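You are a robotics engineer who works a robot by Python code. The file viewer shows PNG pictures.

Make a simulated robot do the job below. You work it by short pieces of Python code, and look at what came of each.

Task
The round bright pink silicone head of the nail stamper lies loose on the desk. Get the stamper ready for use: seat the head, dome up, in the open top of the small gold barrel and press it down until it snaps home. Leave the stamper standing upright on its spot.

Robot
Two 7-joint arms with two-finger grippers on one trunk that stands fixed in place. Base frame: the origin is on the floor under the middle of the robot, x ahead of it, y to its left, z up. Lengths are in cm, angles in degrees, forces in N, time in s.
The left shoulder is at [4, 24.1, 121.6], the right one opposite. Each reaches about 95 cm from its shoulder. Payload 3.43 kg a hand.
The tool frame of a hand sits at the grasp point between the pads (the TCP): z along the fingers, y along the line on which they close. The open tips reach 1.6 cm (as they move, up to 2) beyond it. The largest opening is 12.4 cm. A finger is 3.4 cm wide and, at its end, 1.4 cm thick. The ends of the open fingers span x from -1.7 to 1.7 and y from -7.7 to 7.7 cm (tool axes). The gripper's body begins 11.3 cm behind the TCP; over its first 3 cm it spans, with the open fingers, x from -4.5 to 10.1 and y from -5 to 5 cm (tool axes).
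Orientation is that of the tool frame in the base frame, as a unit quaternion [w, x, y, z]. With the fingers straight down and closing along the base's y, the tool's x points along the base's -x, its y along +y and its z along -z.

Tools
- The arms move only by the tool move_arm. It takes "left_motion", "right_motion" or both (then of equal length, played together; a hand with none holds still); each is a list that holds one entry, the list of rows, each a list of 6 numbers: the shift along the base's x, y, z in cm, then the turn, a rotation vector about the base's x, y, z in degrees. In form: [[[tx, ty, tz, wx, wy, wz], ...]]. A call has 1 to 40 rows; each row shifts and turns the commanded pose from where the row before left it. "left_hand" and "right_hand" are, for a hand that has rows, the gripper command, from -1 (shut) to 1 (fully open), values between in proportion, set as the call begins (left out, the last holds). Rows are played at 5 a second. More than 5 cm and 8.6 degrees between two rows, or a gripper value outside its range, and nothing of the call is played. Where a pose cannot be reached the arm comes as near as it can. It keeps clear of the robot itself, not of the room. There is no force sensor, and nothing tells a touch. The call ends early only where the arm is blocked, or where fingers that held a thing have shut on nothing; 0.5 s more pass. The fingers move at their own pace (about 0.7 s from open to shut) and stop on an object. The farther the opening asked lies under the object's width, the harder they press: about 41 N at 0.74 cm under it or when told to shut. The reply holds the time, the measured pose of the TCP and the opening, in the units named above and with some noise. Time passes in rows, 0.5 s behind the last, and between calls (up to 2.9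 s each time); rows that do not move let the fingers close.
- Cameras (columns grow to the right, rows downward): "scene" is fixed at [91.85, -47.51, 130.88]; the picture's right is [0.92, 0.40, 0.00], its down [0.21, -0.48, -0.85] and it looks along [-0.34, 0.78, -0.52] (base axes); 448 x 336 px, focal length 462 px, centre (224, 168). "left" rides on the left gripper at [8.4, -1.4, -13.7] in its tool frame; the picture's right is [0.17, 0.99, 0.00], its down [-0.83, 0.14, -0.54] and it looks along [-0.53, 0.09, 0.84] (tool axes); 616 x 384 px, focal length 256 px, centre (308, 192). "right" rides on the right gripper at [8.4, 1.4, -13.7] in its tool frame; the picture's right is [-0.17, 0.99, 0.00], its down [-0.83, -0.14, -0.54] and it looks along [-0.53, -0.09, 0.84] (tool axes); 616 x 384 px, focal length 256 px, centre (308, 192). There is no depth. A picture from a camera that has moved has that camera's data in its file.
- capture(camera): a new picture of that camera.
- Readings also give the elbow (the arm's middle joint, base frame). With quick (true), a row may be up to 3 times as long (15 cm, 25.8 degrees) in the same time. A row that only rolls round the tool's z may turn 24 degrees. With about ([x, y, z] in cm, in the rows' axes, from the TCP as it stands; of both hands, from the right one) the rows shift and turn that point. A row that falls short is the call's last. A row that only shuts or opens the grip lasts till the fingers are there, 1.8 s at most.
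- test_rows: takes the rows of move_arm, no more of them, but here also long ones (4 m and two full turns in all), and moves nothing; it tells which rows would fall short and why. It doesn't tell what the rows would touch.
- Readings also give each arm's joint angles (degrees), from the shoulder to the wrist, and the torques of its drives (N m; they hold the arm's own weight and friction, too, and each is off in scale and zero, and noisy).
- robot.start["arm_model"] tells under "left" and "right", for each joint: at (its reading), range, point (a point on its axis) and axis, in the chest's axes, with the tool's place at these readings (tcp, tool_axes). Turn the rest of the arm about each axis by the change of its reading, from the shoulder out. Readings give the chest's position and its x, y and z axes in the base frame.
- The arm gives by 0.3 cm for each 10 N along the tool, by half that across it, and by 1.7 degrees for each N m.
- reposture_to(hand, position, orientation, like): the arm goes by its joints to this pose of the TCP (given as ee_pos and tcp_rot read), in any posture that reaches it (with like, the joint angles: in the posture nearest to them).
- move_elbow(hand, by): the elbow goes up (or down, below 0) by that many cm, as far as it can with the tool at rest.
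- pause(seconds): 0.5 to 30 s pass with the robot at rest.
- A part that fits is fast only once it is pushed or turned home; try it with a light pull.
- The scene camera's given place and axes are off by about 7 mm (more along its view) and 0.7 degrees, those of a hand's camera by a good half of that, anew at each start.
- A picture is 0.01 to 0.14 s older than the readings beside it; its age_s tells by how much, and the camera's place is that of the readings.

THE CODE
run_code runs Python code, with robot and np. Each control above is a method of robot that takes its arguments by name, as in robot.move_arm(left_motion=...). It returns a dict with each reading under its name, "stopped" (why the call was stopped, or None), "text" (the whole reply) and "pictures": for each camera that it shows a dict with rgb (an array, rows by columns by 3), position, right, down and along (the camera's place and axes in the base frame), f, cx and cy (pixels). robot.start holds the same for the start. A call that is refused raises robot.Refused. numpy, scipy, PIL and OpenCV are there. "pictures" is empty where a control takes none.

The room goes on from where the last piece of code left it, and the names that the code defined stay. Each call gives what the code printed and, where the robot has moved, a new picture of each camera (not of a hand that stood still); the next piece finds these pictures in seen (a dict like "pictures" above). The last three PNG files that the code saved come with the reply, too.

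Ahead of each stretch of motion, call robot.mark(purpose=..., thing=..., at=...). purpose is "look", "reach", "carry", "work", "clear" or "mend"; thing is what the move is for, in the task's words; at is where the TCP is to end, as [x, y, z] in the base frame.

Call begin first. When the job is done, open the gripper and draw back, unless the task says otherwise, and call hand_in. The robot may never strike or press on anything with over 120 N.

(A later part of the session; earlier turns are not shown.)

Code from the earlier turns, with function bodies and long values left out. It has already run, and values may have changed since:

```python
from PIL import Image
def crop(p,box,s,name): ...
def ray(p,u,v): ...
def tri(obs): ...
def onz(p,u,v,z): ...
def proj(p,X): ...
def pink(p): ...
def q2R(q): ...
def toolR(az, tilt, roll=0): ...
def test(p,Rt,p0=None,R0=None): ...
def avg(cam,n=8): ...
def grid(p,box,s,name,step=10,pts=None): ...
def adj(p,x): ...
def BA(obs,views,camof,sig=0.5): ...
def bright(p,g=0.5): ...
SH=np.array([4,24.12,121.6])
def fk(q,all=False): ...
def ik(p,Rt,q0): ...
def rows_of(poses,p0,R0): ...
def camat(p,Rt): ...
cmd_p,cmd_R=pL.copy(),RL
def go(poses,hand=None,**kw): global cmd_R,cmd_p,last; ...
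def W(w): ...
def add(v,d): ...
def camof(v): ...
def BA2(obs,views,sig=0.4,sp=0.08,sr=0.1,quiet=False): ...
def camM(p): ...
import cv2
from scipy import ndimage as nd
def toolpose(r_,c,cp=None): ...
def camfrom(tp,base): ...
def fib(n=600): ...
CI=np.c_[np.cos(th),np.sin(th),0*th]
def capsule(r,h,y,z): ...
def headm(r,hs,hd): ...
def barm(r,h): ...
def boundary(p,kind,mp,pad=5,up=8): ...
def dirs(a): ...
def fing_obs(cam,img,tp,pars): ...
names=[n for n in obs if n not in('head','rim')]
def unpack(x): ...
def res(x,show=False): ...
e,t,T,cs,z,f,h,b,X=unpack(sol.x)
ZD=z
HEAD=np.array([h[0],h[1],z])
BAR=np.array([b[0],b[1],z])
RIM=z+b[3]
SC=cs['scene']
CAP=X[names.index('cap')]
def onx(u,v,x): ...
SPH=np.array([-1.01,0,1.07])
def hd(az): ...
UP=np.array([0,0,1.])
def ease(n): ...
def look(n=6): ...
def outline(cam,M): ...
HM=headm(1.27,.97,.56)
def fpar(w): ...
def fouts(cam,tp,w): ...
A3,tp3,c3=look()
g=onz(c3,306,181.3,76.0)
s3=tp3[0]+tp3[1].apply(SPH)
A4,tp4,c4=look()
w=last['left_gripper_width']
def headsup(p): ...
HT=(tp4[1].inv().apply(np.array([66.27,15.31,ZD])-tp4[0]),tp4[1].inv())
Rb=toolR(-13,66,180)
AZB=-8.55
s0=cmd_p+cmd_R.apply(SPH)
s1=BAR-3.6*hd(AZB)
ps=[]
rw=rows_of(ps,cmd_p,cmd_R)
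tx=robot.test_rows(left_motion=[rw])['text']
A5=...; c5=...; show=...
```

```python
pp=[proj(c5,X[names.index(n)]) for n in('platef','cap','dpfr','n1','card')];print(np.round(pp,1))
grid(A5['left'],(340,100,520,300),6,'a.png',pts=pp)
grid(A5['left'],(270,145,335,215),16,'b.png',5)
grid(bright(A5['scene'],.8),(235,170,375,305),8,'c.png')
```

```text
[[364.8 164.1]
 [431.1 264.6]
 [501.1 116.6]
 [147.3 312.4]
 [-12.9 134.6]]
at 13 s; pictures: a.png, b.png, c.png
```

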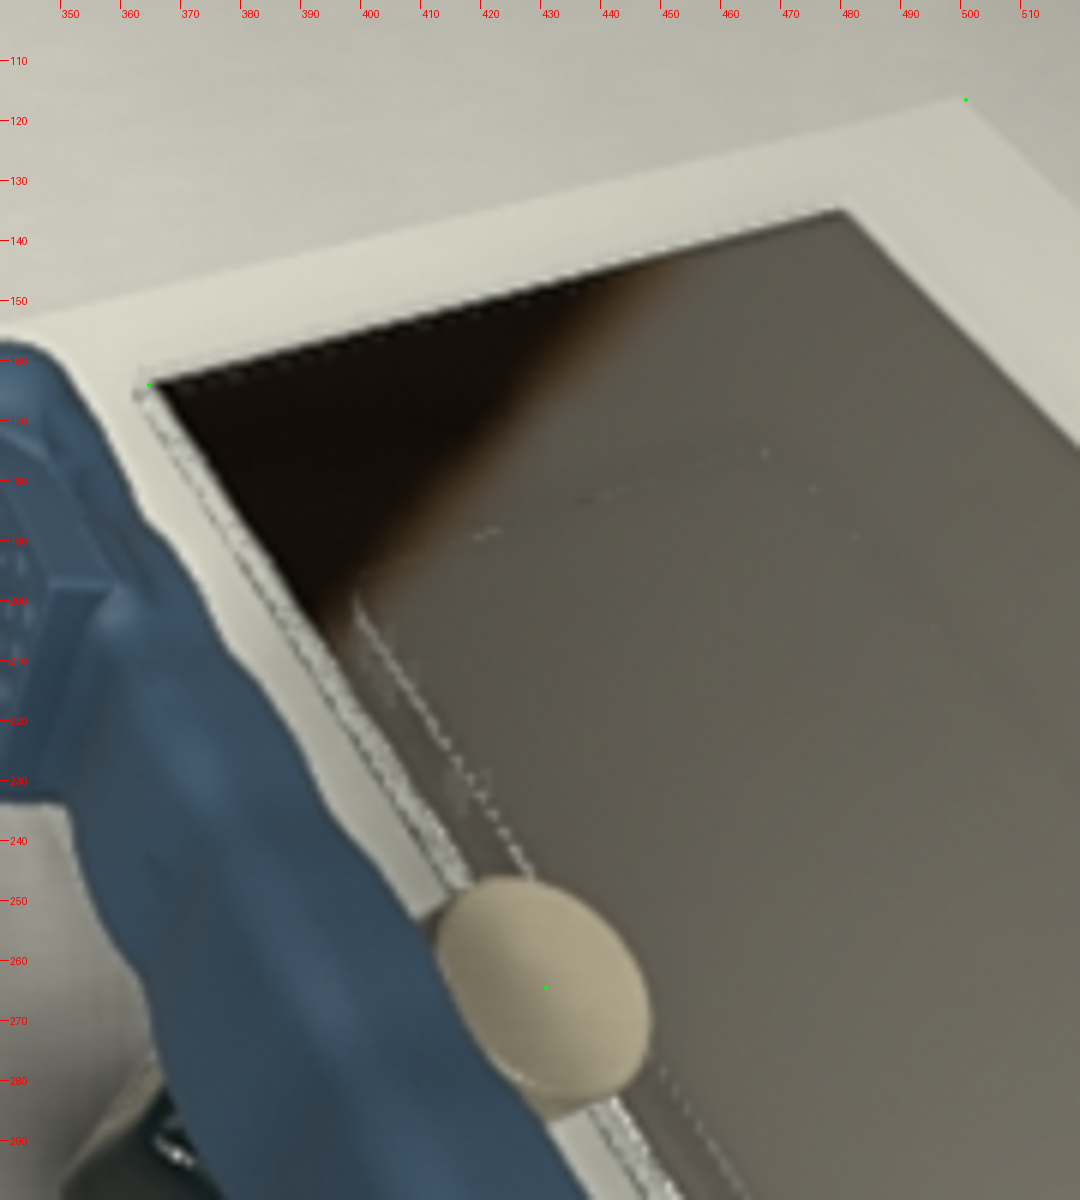

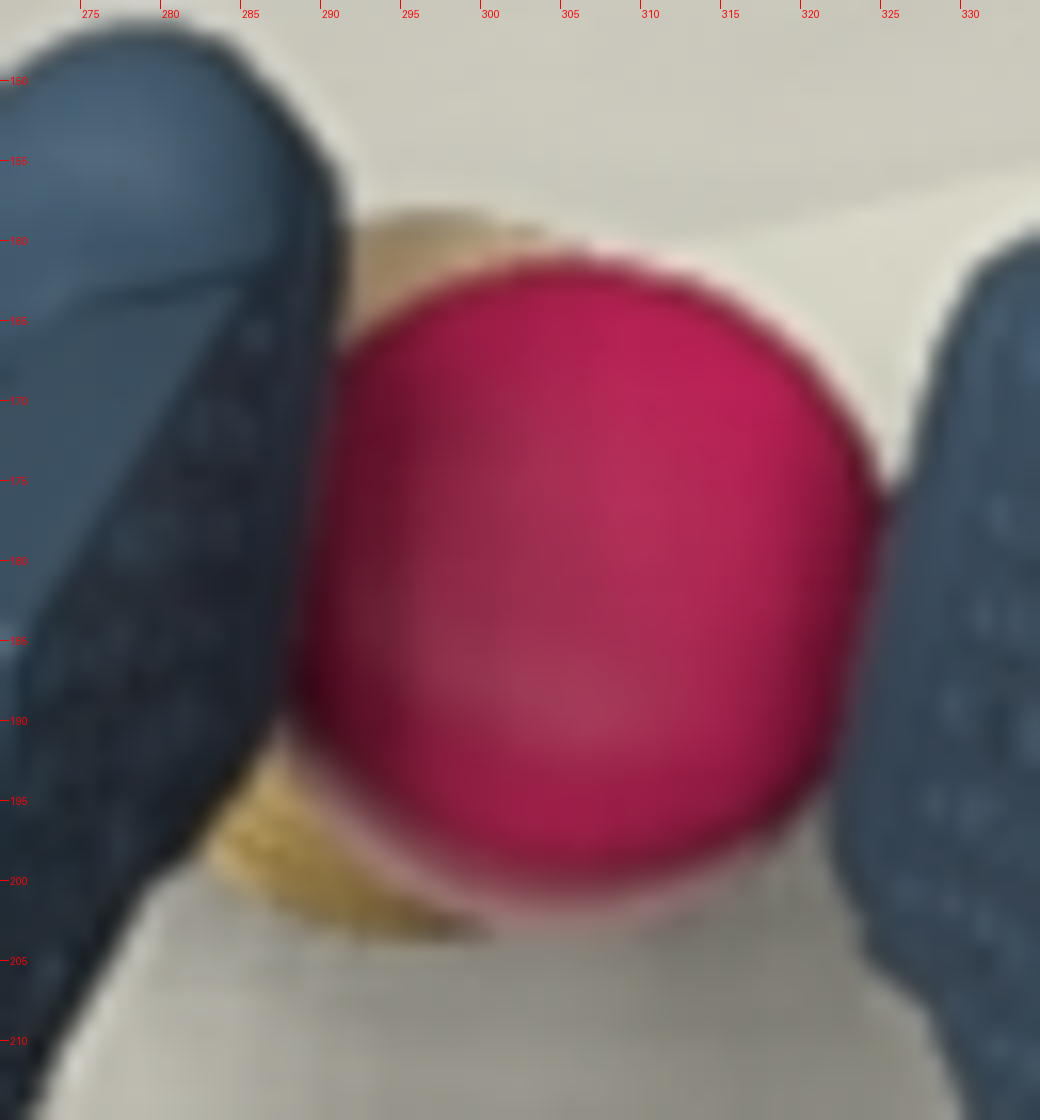

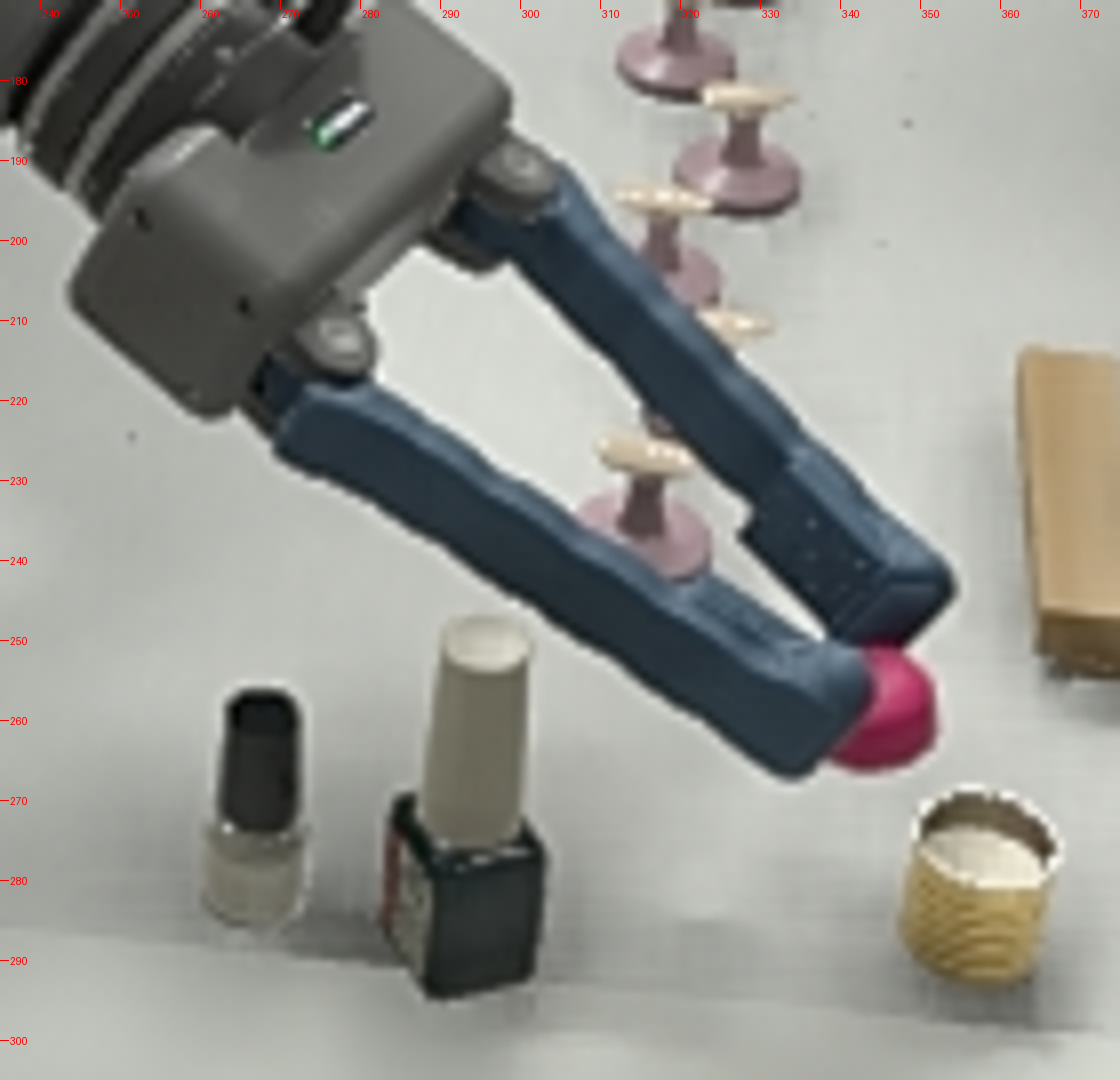

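```python
BAR=np.array([89.66,11.27,ZD]);RIM=77.73;BAR0=BAR.copy()
def headpose(bx,by,dz,Rt=Rb):
    B=BAR+bx*hd(AZB)+by*hd(AZB+90);B[2]=RIM+dz
    return B-Rt.apply(HT[0]),Rt
def rel(tp):
    B=tp[0]+tp[1].apply(HT[0])-BAR;print('head base rel: along %.2f left %.2f over rim %.2f'%(B@hd(AZB),B@hd(AZB+90),B[2]+ZD-RIM),'cap in tool',tp[1].inv().apply(CAP-tp[0]).round(2))
p1,_=headpose(0.0,0.04,0.62);rel((p1,Rb));print(p1,np.linalg.norm(p1+Rb.apply(SPH)-SH))
p0=cmd_p.copy()
ps=[(p0+(p1-p0)*np.array([s,s,s**2.5]),Rb) for s in ease(8)]
tx=robot.test_rows(left_motion=[rows_of(ps,cmd_p,cmd_R)])['text'];print(tx)
if tx.startswith('every'):
    r=go(ps);A6,tp6,c6=look();rel(tp6);print(headsup(A6['left']));show(A6,tp6,c6)
```

```text
head base rel: along 0.00 left 0.04 over rim 0.62 cap in tool [-0.41  6.32 -7.21]
[88.05728531 11.63638703 80.47516946] 95.51219933961143
every row is in reach
time: 15.5
left_ee_pos: [88.12, 11.61, 80.5]
left_tcp_rot: [0.062, 0.834, -0.093, 0.54]
left_gripper_width: 2.33
left_joint angles: [61.5, 2.4, -76.9, 18.4, -6.9, -4.3, -99.6]
left_joint torques: [26.41, -2.67, 4.55, 1.73, 0.02, 0.08, 0.05]
left_elbow: [36.64, 22.58, 104.45]
left joints allow a turn about the tool's z of: [190.0, -360.0]
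stopped None err [ 0.06 -0.03  0.02] [-0.14  0.17  0.16]
tool [88.12 11.64 80.5 ] err [0.06 0.   0.03] [-0.14  0.15  0.14] fk [88.09 11.63 80.55] sph radial 95.55
head base rel: along 0.05 left 0.05 over rim 0.65 cap in tool [-0.5   6.33 -7.26]
[306.61 180.99 161.25 201.38]
at 15 s; pictures: scene, left, a.png, b.png
```

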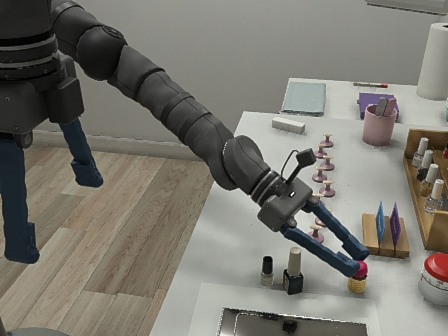

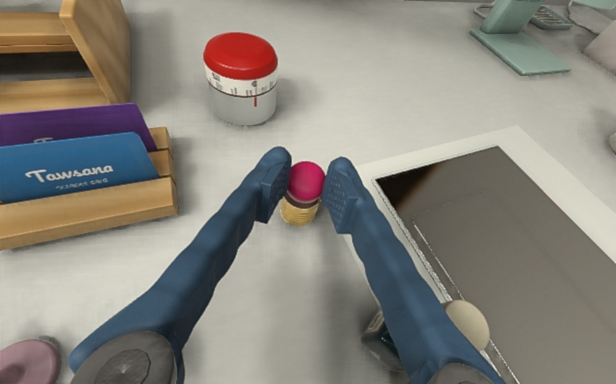

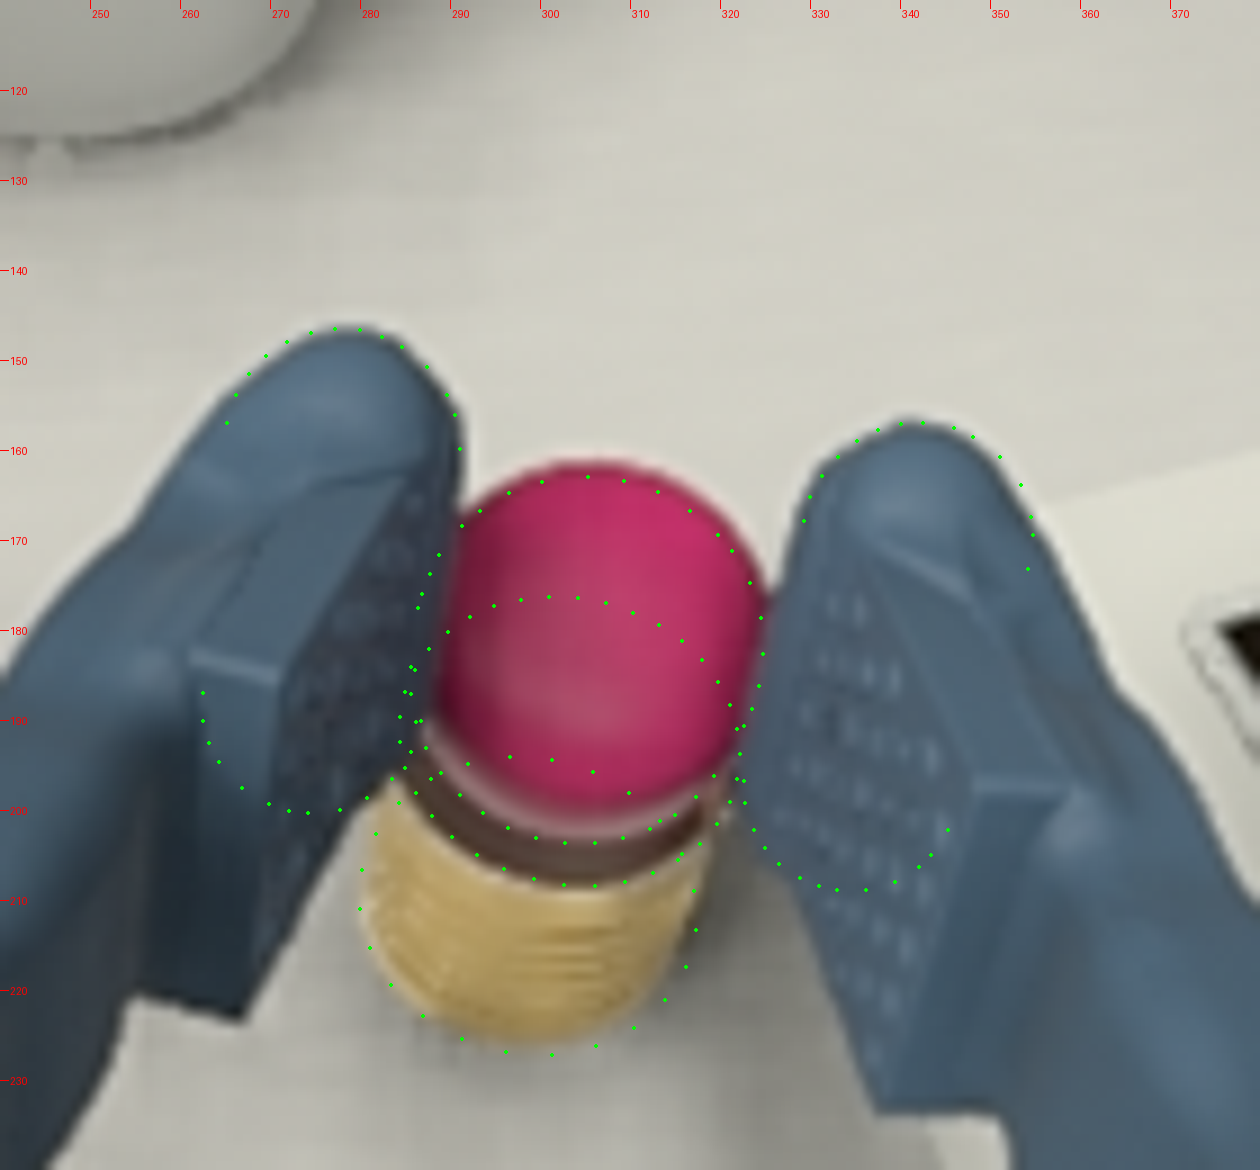

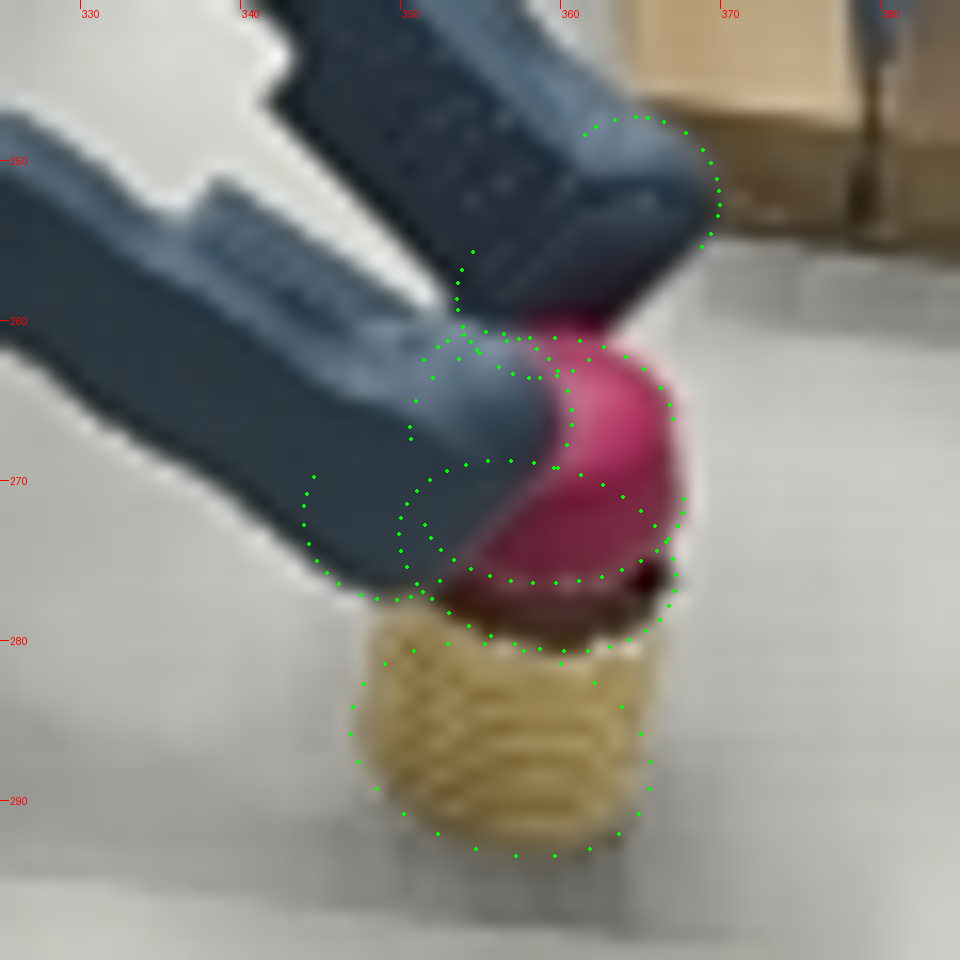

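```python
def wrist(p,Rt): return np.linalg.norm(p+Rt.apply([0,0,-24.5])-SH)
p1,_=headpose(-0.08,0.05,-0.05);print(p1,np.linalg.norm(p1+Rb.apply(SPH)-SH),wrist(p1,Rb),wrist(cmd_p,Rb),np.linalg.norm(fk(last['left_joint angles'],True)[2][5]-SH))
p0=cmd_p.copy();ps=[(p0+(p1-p0)*s,Rb) for s in ease(5)]
tx=robot.test_rows(left_motion=[rows_of(ps,cmd_p,cmd_R)])['text'];print(tx)
if tx.startswith('every'):
    r=go(ps);A7,tp7,c7=look();rel(tp7);print(headsup(A7['left']));show(A7,tp7,c7)
    grid(A7['left'],(265,145,345,235),12,'c.png',5)
```

```text
[87.97966112 11.65816969 79.80516946] 95.74067881393823 70.23947492015672 70.00973435570415 70.00049987108875
every row is in reach
time: 16.8
left_ee_pos: [87.77, 11.71, 79.81]
left_tcp_rot: [0.061, 0.834, -0.092, 0.54]
left_gripper_width: 2.33
left_joint angles: [60.7, -1.2, -66.3, 11.2, -14.9, 0.3, -104.7]
left_joint torques: [26.38, -2.54, 3.18, 2.68, 0.15, 0.11, 0.02]
left_elbow: [36.38, 20.4, 104.9]
left joints allow a turn about the tool's z of: [220.0, -270.0]
stopped None err [-0.21  0.05  0.  ] [-0.1   0.17  0.32]
tool [87.85 11.71 79.79] err [-0.13  0.05 -0.02] [-0.11  0.16  0.22] fk [87.9  11.72 79.75] sph radial 95.63
head base rel: along -0.22 left 0.08 over rim -0.07 cap in tool [ 0.26  6.33 -7.31]
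[306.63 180.8  161.25 200.62]
at 17 s; pictures: scene, left, a.png, b.png, c.png
```

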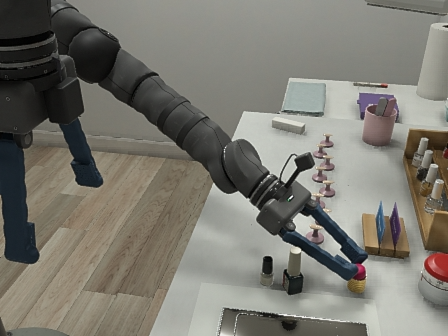

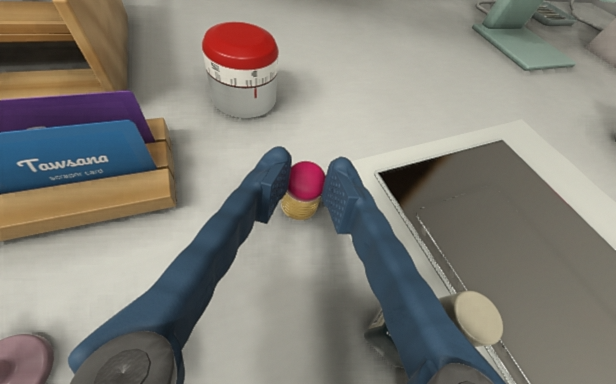

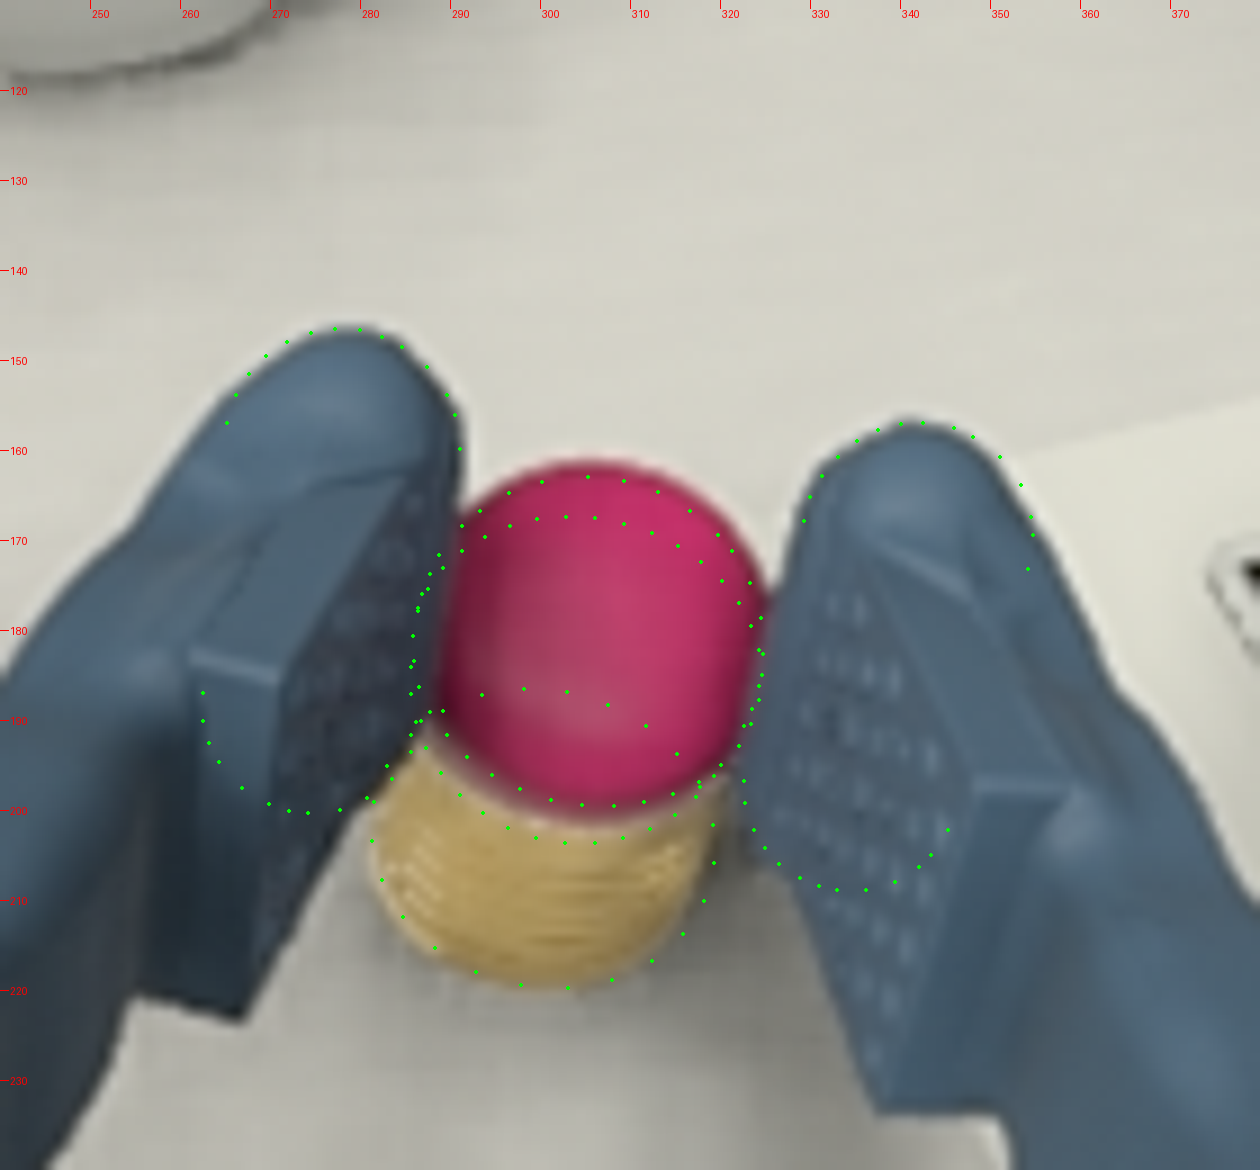

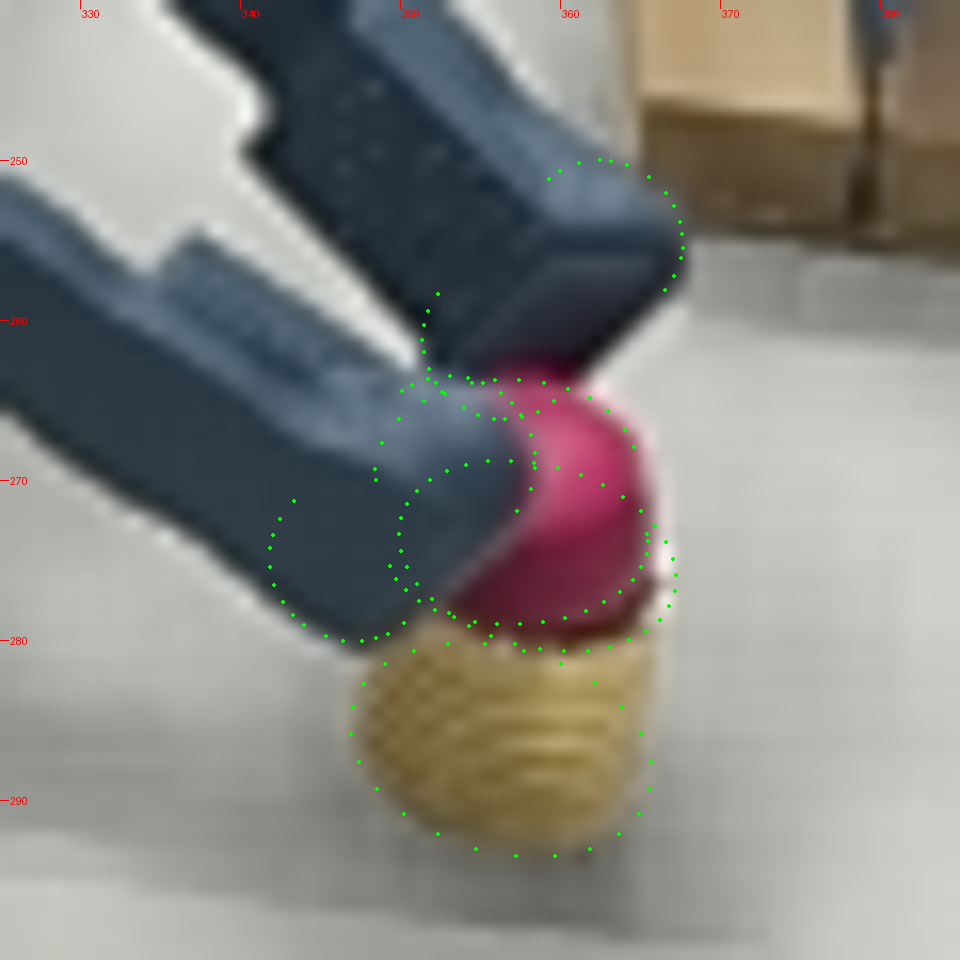

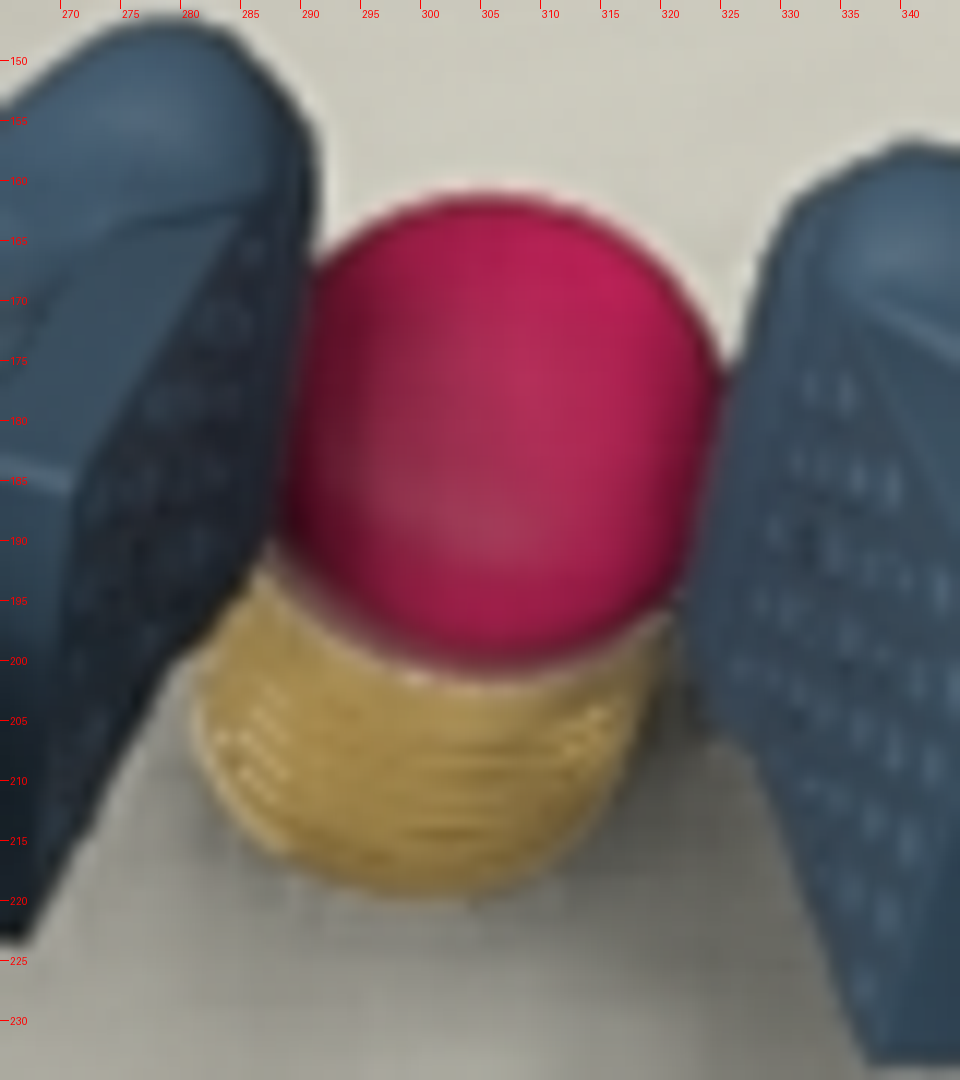

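```python
def levelpose(s):
    Rt=toolR(-13,66-14*s,180);return headpose(-0.2-1.25*s,0.08,-0.07-0.33*s,Rt)
for s in np.linspace(0,1,6): print(s,wrist(*levelpose(s)).round(2))
print(robot.test_rows(left_motion=[rows_of([levelpose(s) for s in ease(12)],cmd_p,cmd_R)])['text'])
ps=[levelpose(0.5*s) for s in ease(7)]
tx=robot.test_rows(left_motion=[rows_of(ps,cmd_p,cmd_R)])['text'];print(tx)
if tx.startswith('every'):
    robot.mark(purpose='carry',thing='pink silicone head',at=[float(v) for v in levelpose(1)[0]])
    r=go(ps);A8,tp8,c8=look();rel(tp8);print(headsup(A8['left']))
    BAR=BAR0-0.72*hd(AZB);show(A8,tp8,c8);BAR=BAR0.copy()
    im=np.concatenate([A['scene']['rgb'][250:300,335:375] for A in(A6,A7,A8)],1);Image.fromarray(im).resize((120*12,600),Image.BICUBIC).save('c.png')
```

```text
0.0 70.14
0.2 69.98
0.4 69.9
0.6000000000000001 69.91
0.8 69.99
1.0 70.15
every row is in reach
every row is in reach
time: 18.8
left_ee_pos: [87.49, 11.77, 79.81]
left_tcp_rot: [0.057, 0.865, -0.099, 0.488]
left_gripper_width: 2.33
left_joint angles: [71.9, 0.8, -133.2, 20.2, 37.7, -3.2, -88.1]
left_joint torques: [27.83, -2.55, 3.73, -5.96, 0.1, -0.28, 0.08]
left_elbow: [38.4, 22.15, 107.98]
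left joints allow a turn about the tool's z of: [150.0, -360.0]
stopped None err [-0.02  0.03  0.01] [-0.08  0.15 -0.12]
tool [87.55 11.8  79.87] err [0.04 0.06 0.06] [-0.04  0.17 -0.02] fk [87.58 11.87 79.88] sph radial 95.19
head base rel: along -0.80 left 0.14 over rim -0.18 cap in tool [-0.52  6.37 -6.96]
[306.6  180.92 161.25 201.  ]
at 19 s; pictures: scene, left, a.png, b.png, c.png
```

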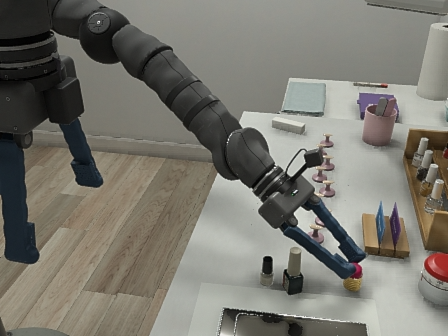

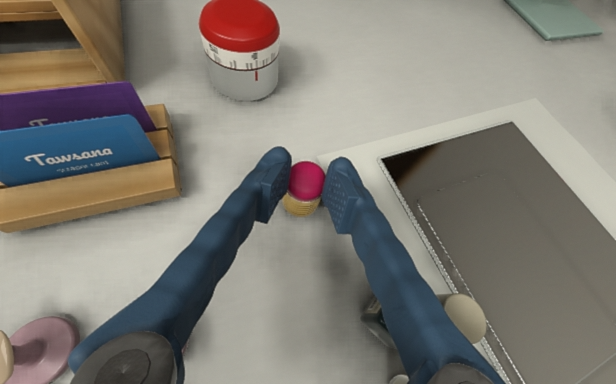

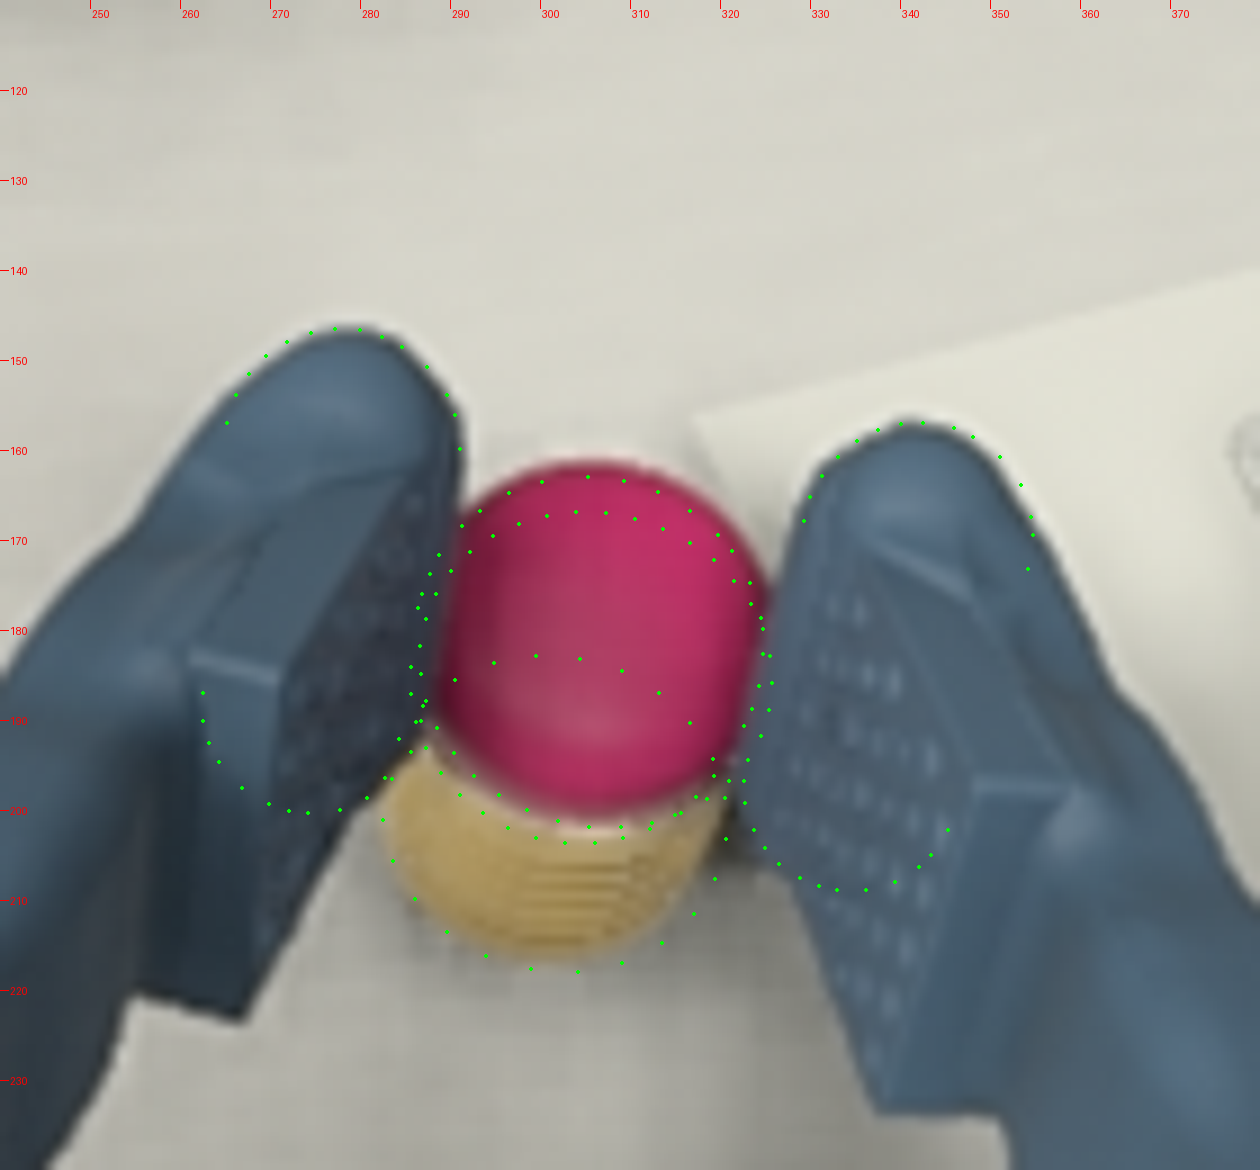

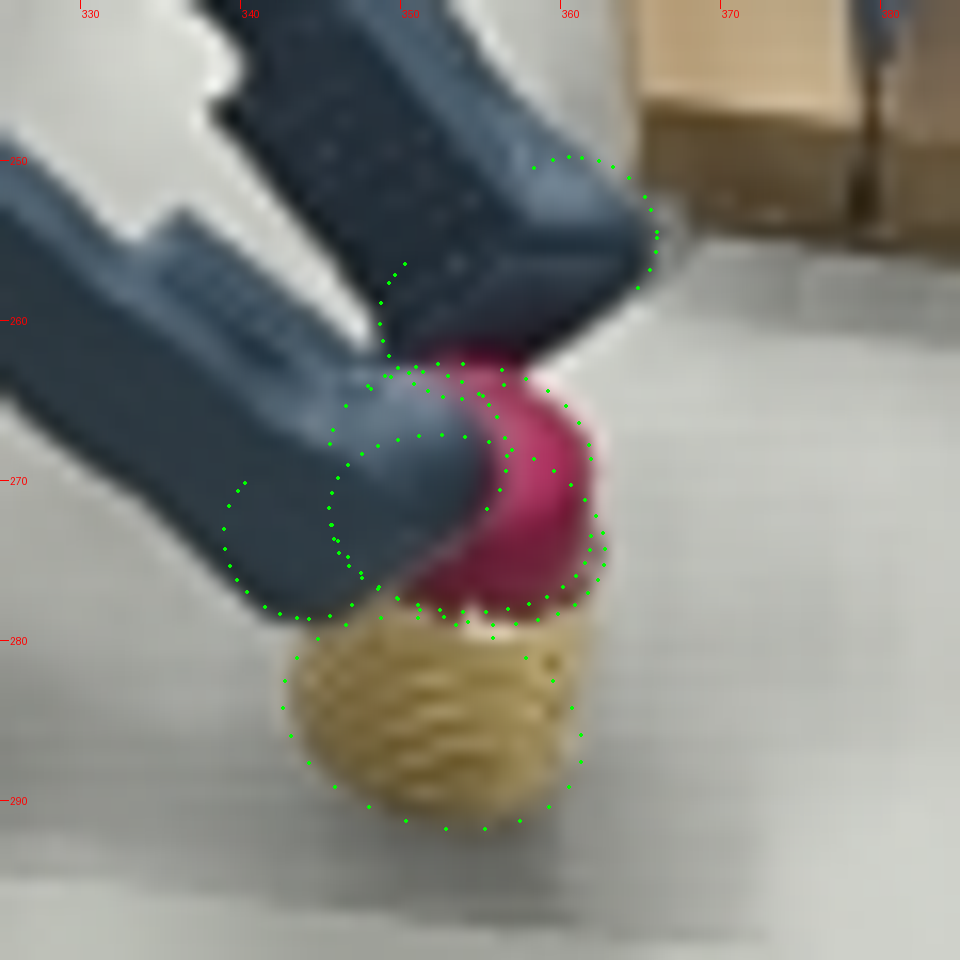

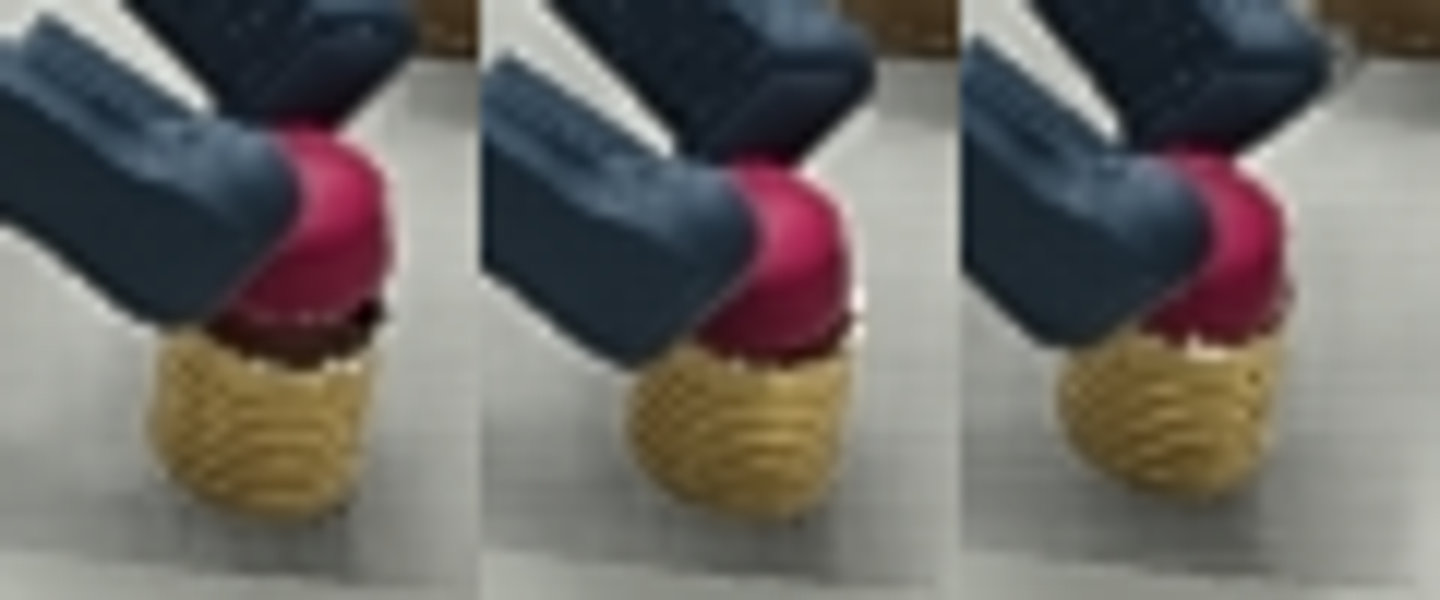

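```python
ps=[headpose(-0.825-0.75*s,0.08,-0.235-0.23*s,toolR(-13,59-6.5*s,180)) for s in ease(6)];print([wrist(*p).round(2) for p in ps])
tx=robot.test_rows(left_motion=[rows_of(ps,cmd_p,cmd_R)])['text'];print(tx)
if tx.startswith('every'):
    r=go(ps);A9,tp9,c9=look();rel(tp9);print(headsup(A9['left']))
    BAR=BAR0-1.47*hd(AZB)+0.12*hd(AZB+90);show(A9,tp9,c9)
    im=np.concatenate([A['scene']['rgb'][250:300,335:375] for A in(A7,A8,A9)],1);Image.fromarray(im).resize((120*12,600),Image.BICUBIC).save('c.png')
```

```text
[np.float64(69.89), np.float64(69.88), np.float64(69.89), np.float64(69.93), np.float64(69.97), np.float64(69.99)]
every row is in reach
time: 21.4
left_ee_pos: [87.1, 11.65, 79.7]
left_tcp_rot: [0.05, 0.89, -0.102, 0.442]
left_gripper_width: 2.33
left_joint angles: [69.1, 1.5, -103.4, 17.5, 86.2, -15.8, -159.4]
left_joint torques: [24.67, -3.15, 4.37, -1.9, 0.31, -0.11, -0.01]
left_elbow: [38.1, 22.33, 107.8]
left joints allow a turn about the tool's z of: [20.0, -330.0]
stopped None err [ 0.07 -0.14 -0.01] [-0.01 -0.32 -0.04]
tool [87.11 11.67 79.74] err [ 0.07 -0.12  0.03] [ 0.05 -0.27  0.08] fk [87.14 11.76 79.77] sph radial 94.75
head base rel: along -1.47 left -0.02 over rim -0.43 cap in tool [-0.9   6.12 -6.64]
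[306.55 180.94 161.25 201.25]
at 21 s; pictures: scene, left, a.png, b.png, c.png
```

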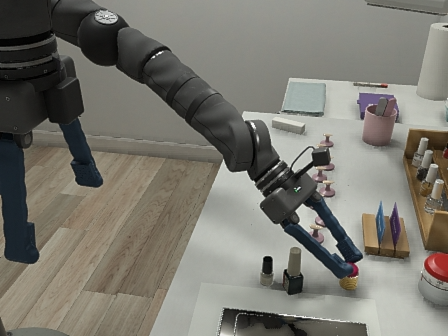

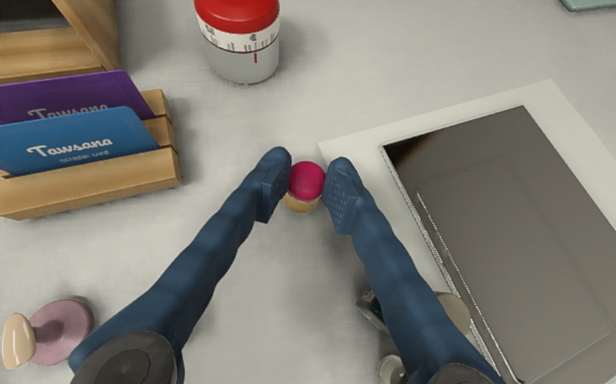

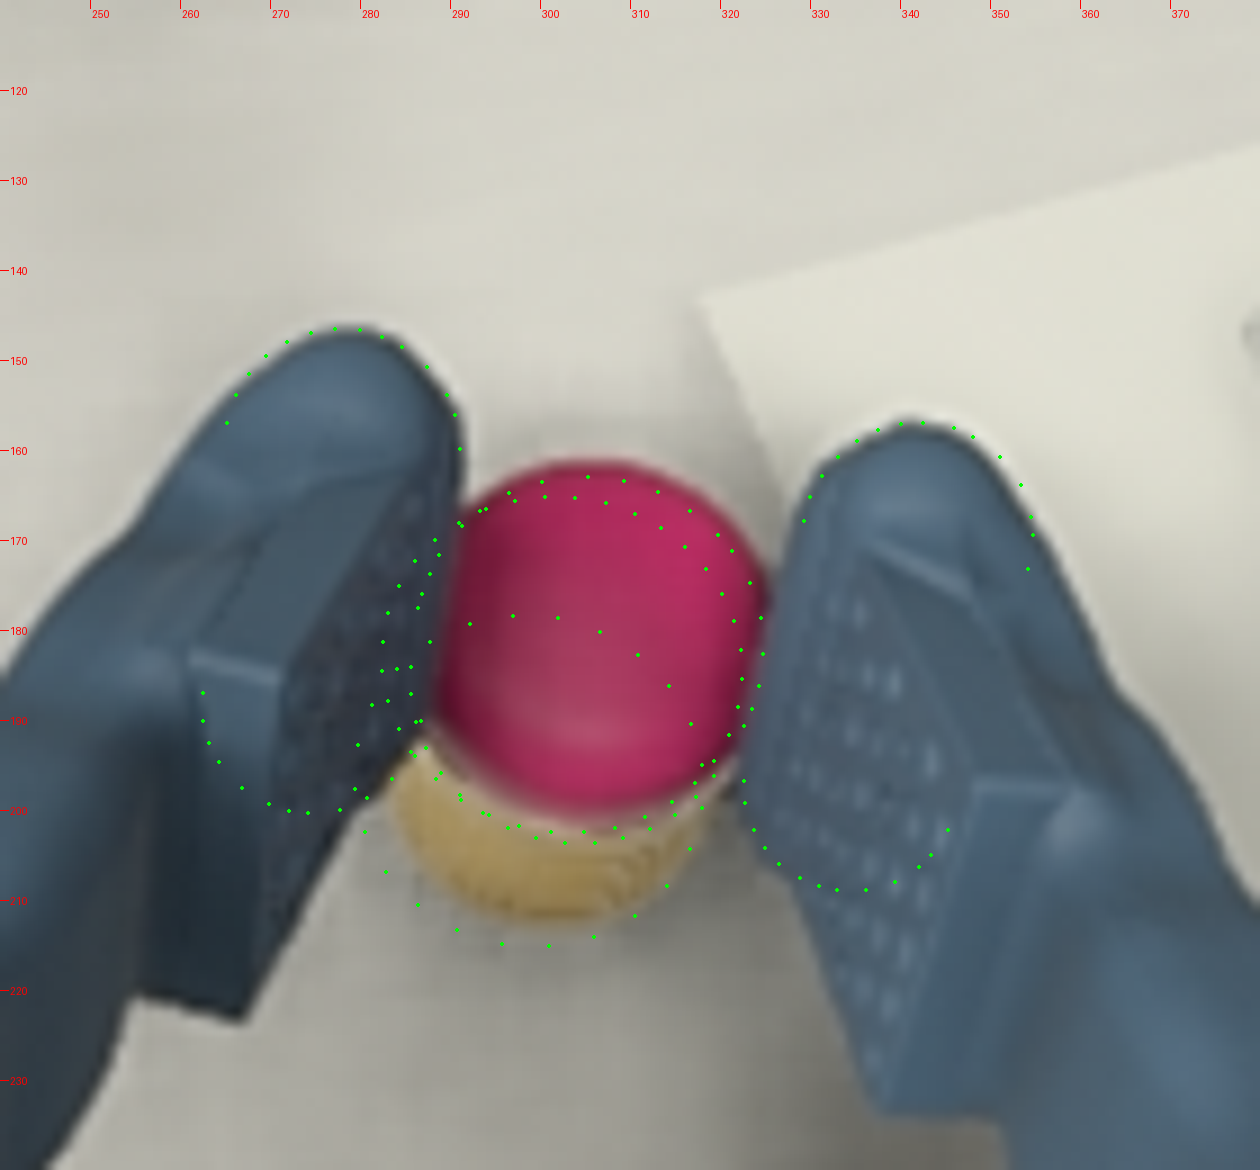

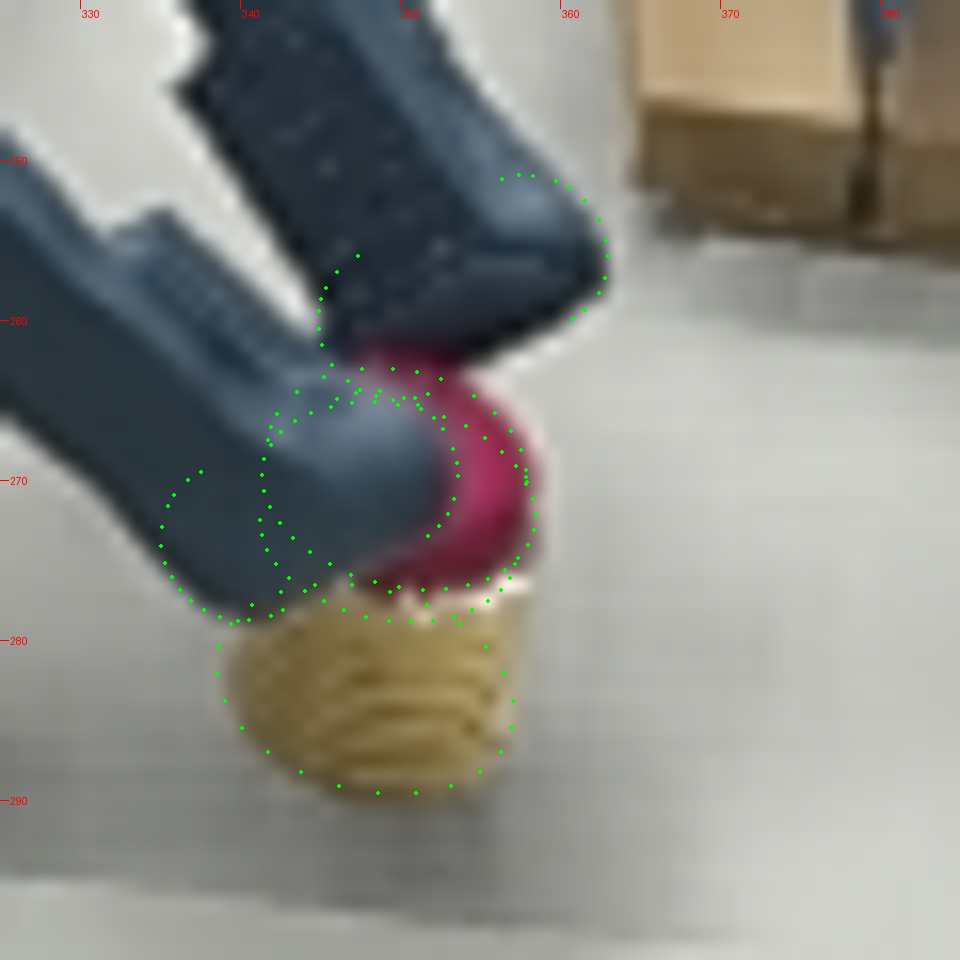

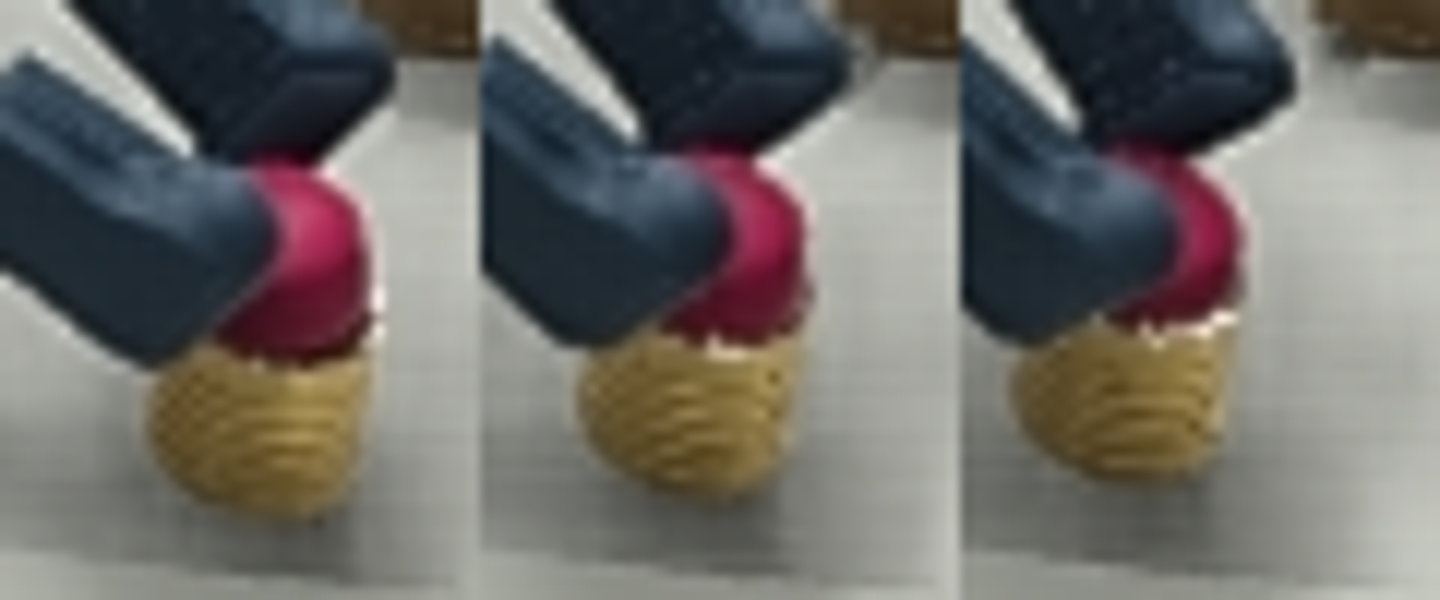

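```python
BAR=BAR0-1.37*hd(AZB)+0.03*hd(AZB+90)
def tippose(bx,by,zz,tilt,w,az=-13):
    Rt=toolR(az,tilt,180);P_=BAR+bx*hd(AZB)+by*hd(AZB+90);P_[2]=zz
    return P_-Rt.apply([-1.01,0,fpar(w)[3]]),Rt
def tiprel(tp,w):
    P_=tp[0]+tp[1].apply([-1.01,0,fpar(w)[3]]);B=P_-BAR;return np.array([B@hd(AZB),B@hd(AZB+90),P_[2]]).round(2)
a0=tiprel((cmd_p,cmd_R),0);print(a0)
ps=[(cmd_p,cmd_R)]+[tippose(a0[0]+(-.35-a0[0])*s**1.5,a0[1]*(1-s),a0[2]+(80.1-a0[2])*s,52.5+8*s,0) for s in ease(6)]
pr=[tippose(-.35+.15*s,0,80.1-1.8*s,60.5,0) for s in ease(8)]
print([wrist(*p).round(2) for p in ps+pr]);print(robot.test_rows(left_motion=[rows_of(ps+pr,cmd_p,cmd_R)])['text'])
tx=robot.test_rows(left_motion=[rows_of(ps,cmd_p,cmd_R)])['text'];print(tx)
if tx.startswith('every'):
    robot.mark(purpose='reach',thing='dome of the pink silicone head',at=[float(v) for v in ps[-1][0]])
    r=go(ps,hand=W(3.4));A10,tp10,c10=look();print(tiprel(tp10,0))
    def show2(A,tp,c,dep,lift=0,sb=(320,240,380,300),lb=(240,130,380,250)):
        w=last['left_gripper_width'];rim=np.r_[CI[::2]*1.355+[BAR[0],BAR[1],RIM],CI[::3]*1.42+BAR]+UP*lift
        Hh=HM+[BAR[0],BAR[1],RIM-dep+lift]
        for cam,k,bx,s_,nm in((c,'left',lb,9,'a.png'),(SC,'scene',sb,16,'b.png')):
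            grid(bright(A[k],.8),bx,s_,nm,pts=np.r_[fouts(cam,tp,w),proj(cam,rim),outline(cam,Hh)[::2]])
    show2(A10,tp10,c10,.6);grid(A10['scene'],(320,240,380,300),14,'c.png')
```

```text
[-1.25  0.09 78.4 ]
[np.float64(69.99), np.float64(69.89), np.float64(69.69), np.float64(69.51), np.float64(69.42), np.float64(69.39), np.float64(69.39), np.float64(69.43), np.float64(69.53), np.float64(69.67), np.float64(69.83), np.float64(69.99), np.float64(70.14), np.float64(70.24), np.float64(70.28)]
every row is in reach
every row is in reach
time: 23.6
left_ee_pos: [87.68, 11.59, 81.26]
left_tcp_rot: [0.056, 0.861, -0.096, 0.497]
left_gripper_width: 3.39
left_joint angles: [67.9, 6.0, -98.6, 26.5, 36.5, -11.5, -116.8]
left_joint torques: [26.63, -1.72, 5.6, -1.47, -0.03, 0.32, 0.06]
left_elbow: [38.13, 25.29, 107.56]
left joints allow a turn about the tool's z of: [150.0, -360.0]
stopped None err [-0.06 -0.02 -0.13] [0.06 0.5  0.24]
tool [87.77 11.6  81.31] err [ 0.03 -0.01 -0.08] [0.02 0.34 0.24] fk [87.82 11.57 81.39] sph radial 94.79
[-3.200e-01 -1.000e-02  8.002e+01]
at 24 s; pictures: scene, left, a.png, b.png, c.png
```

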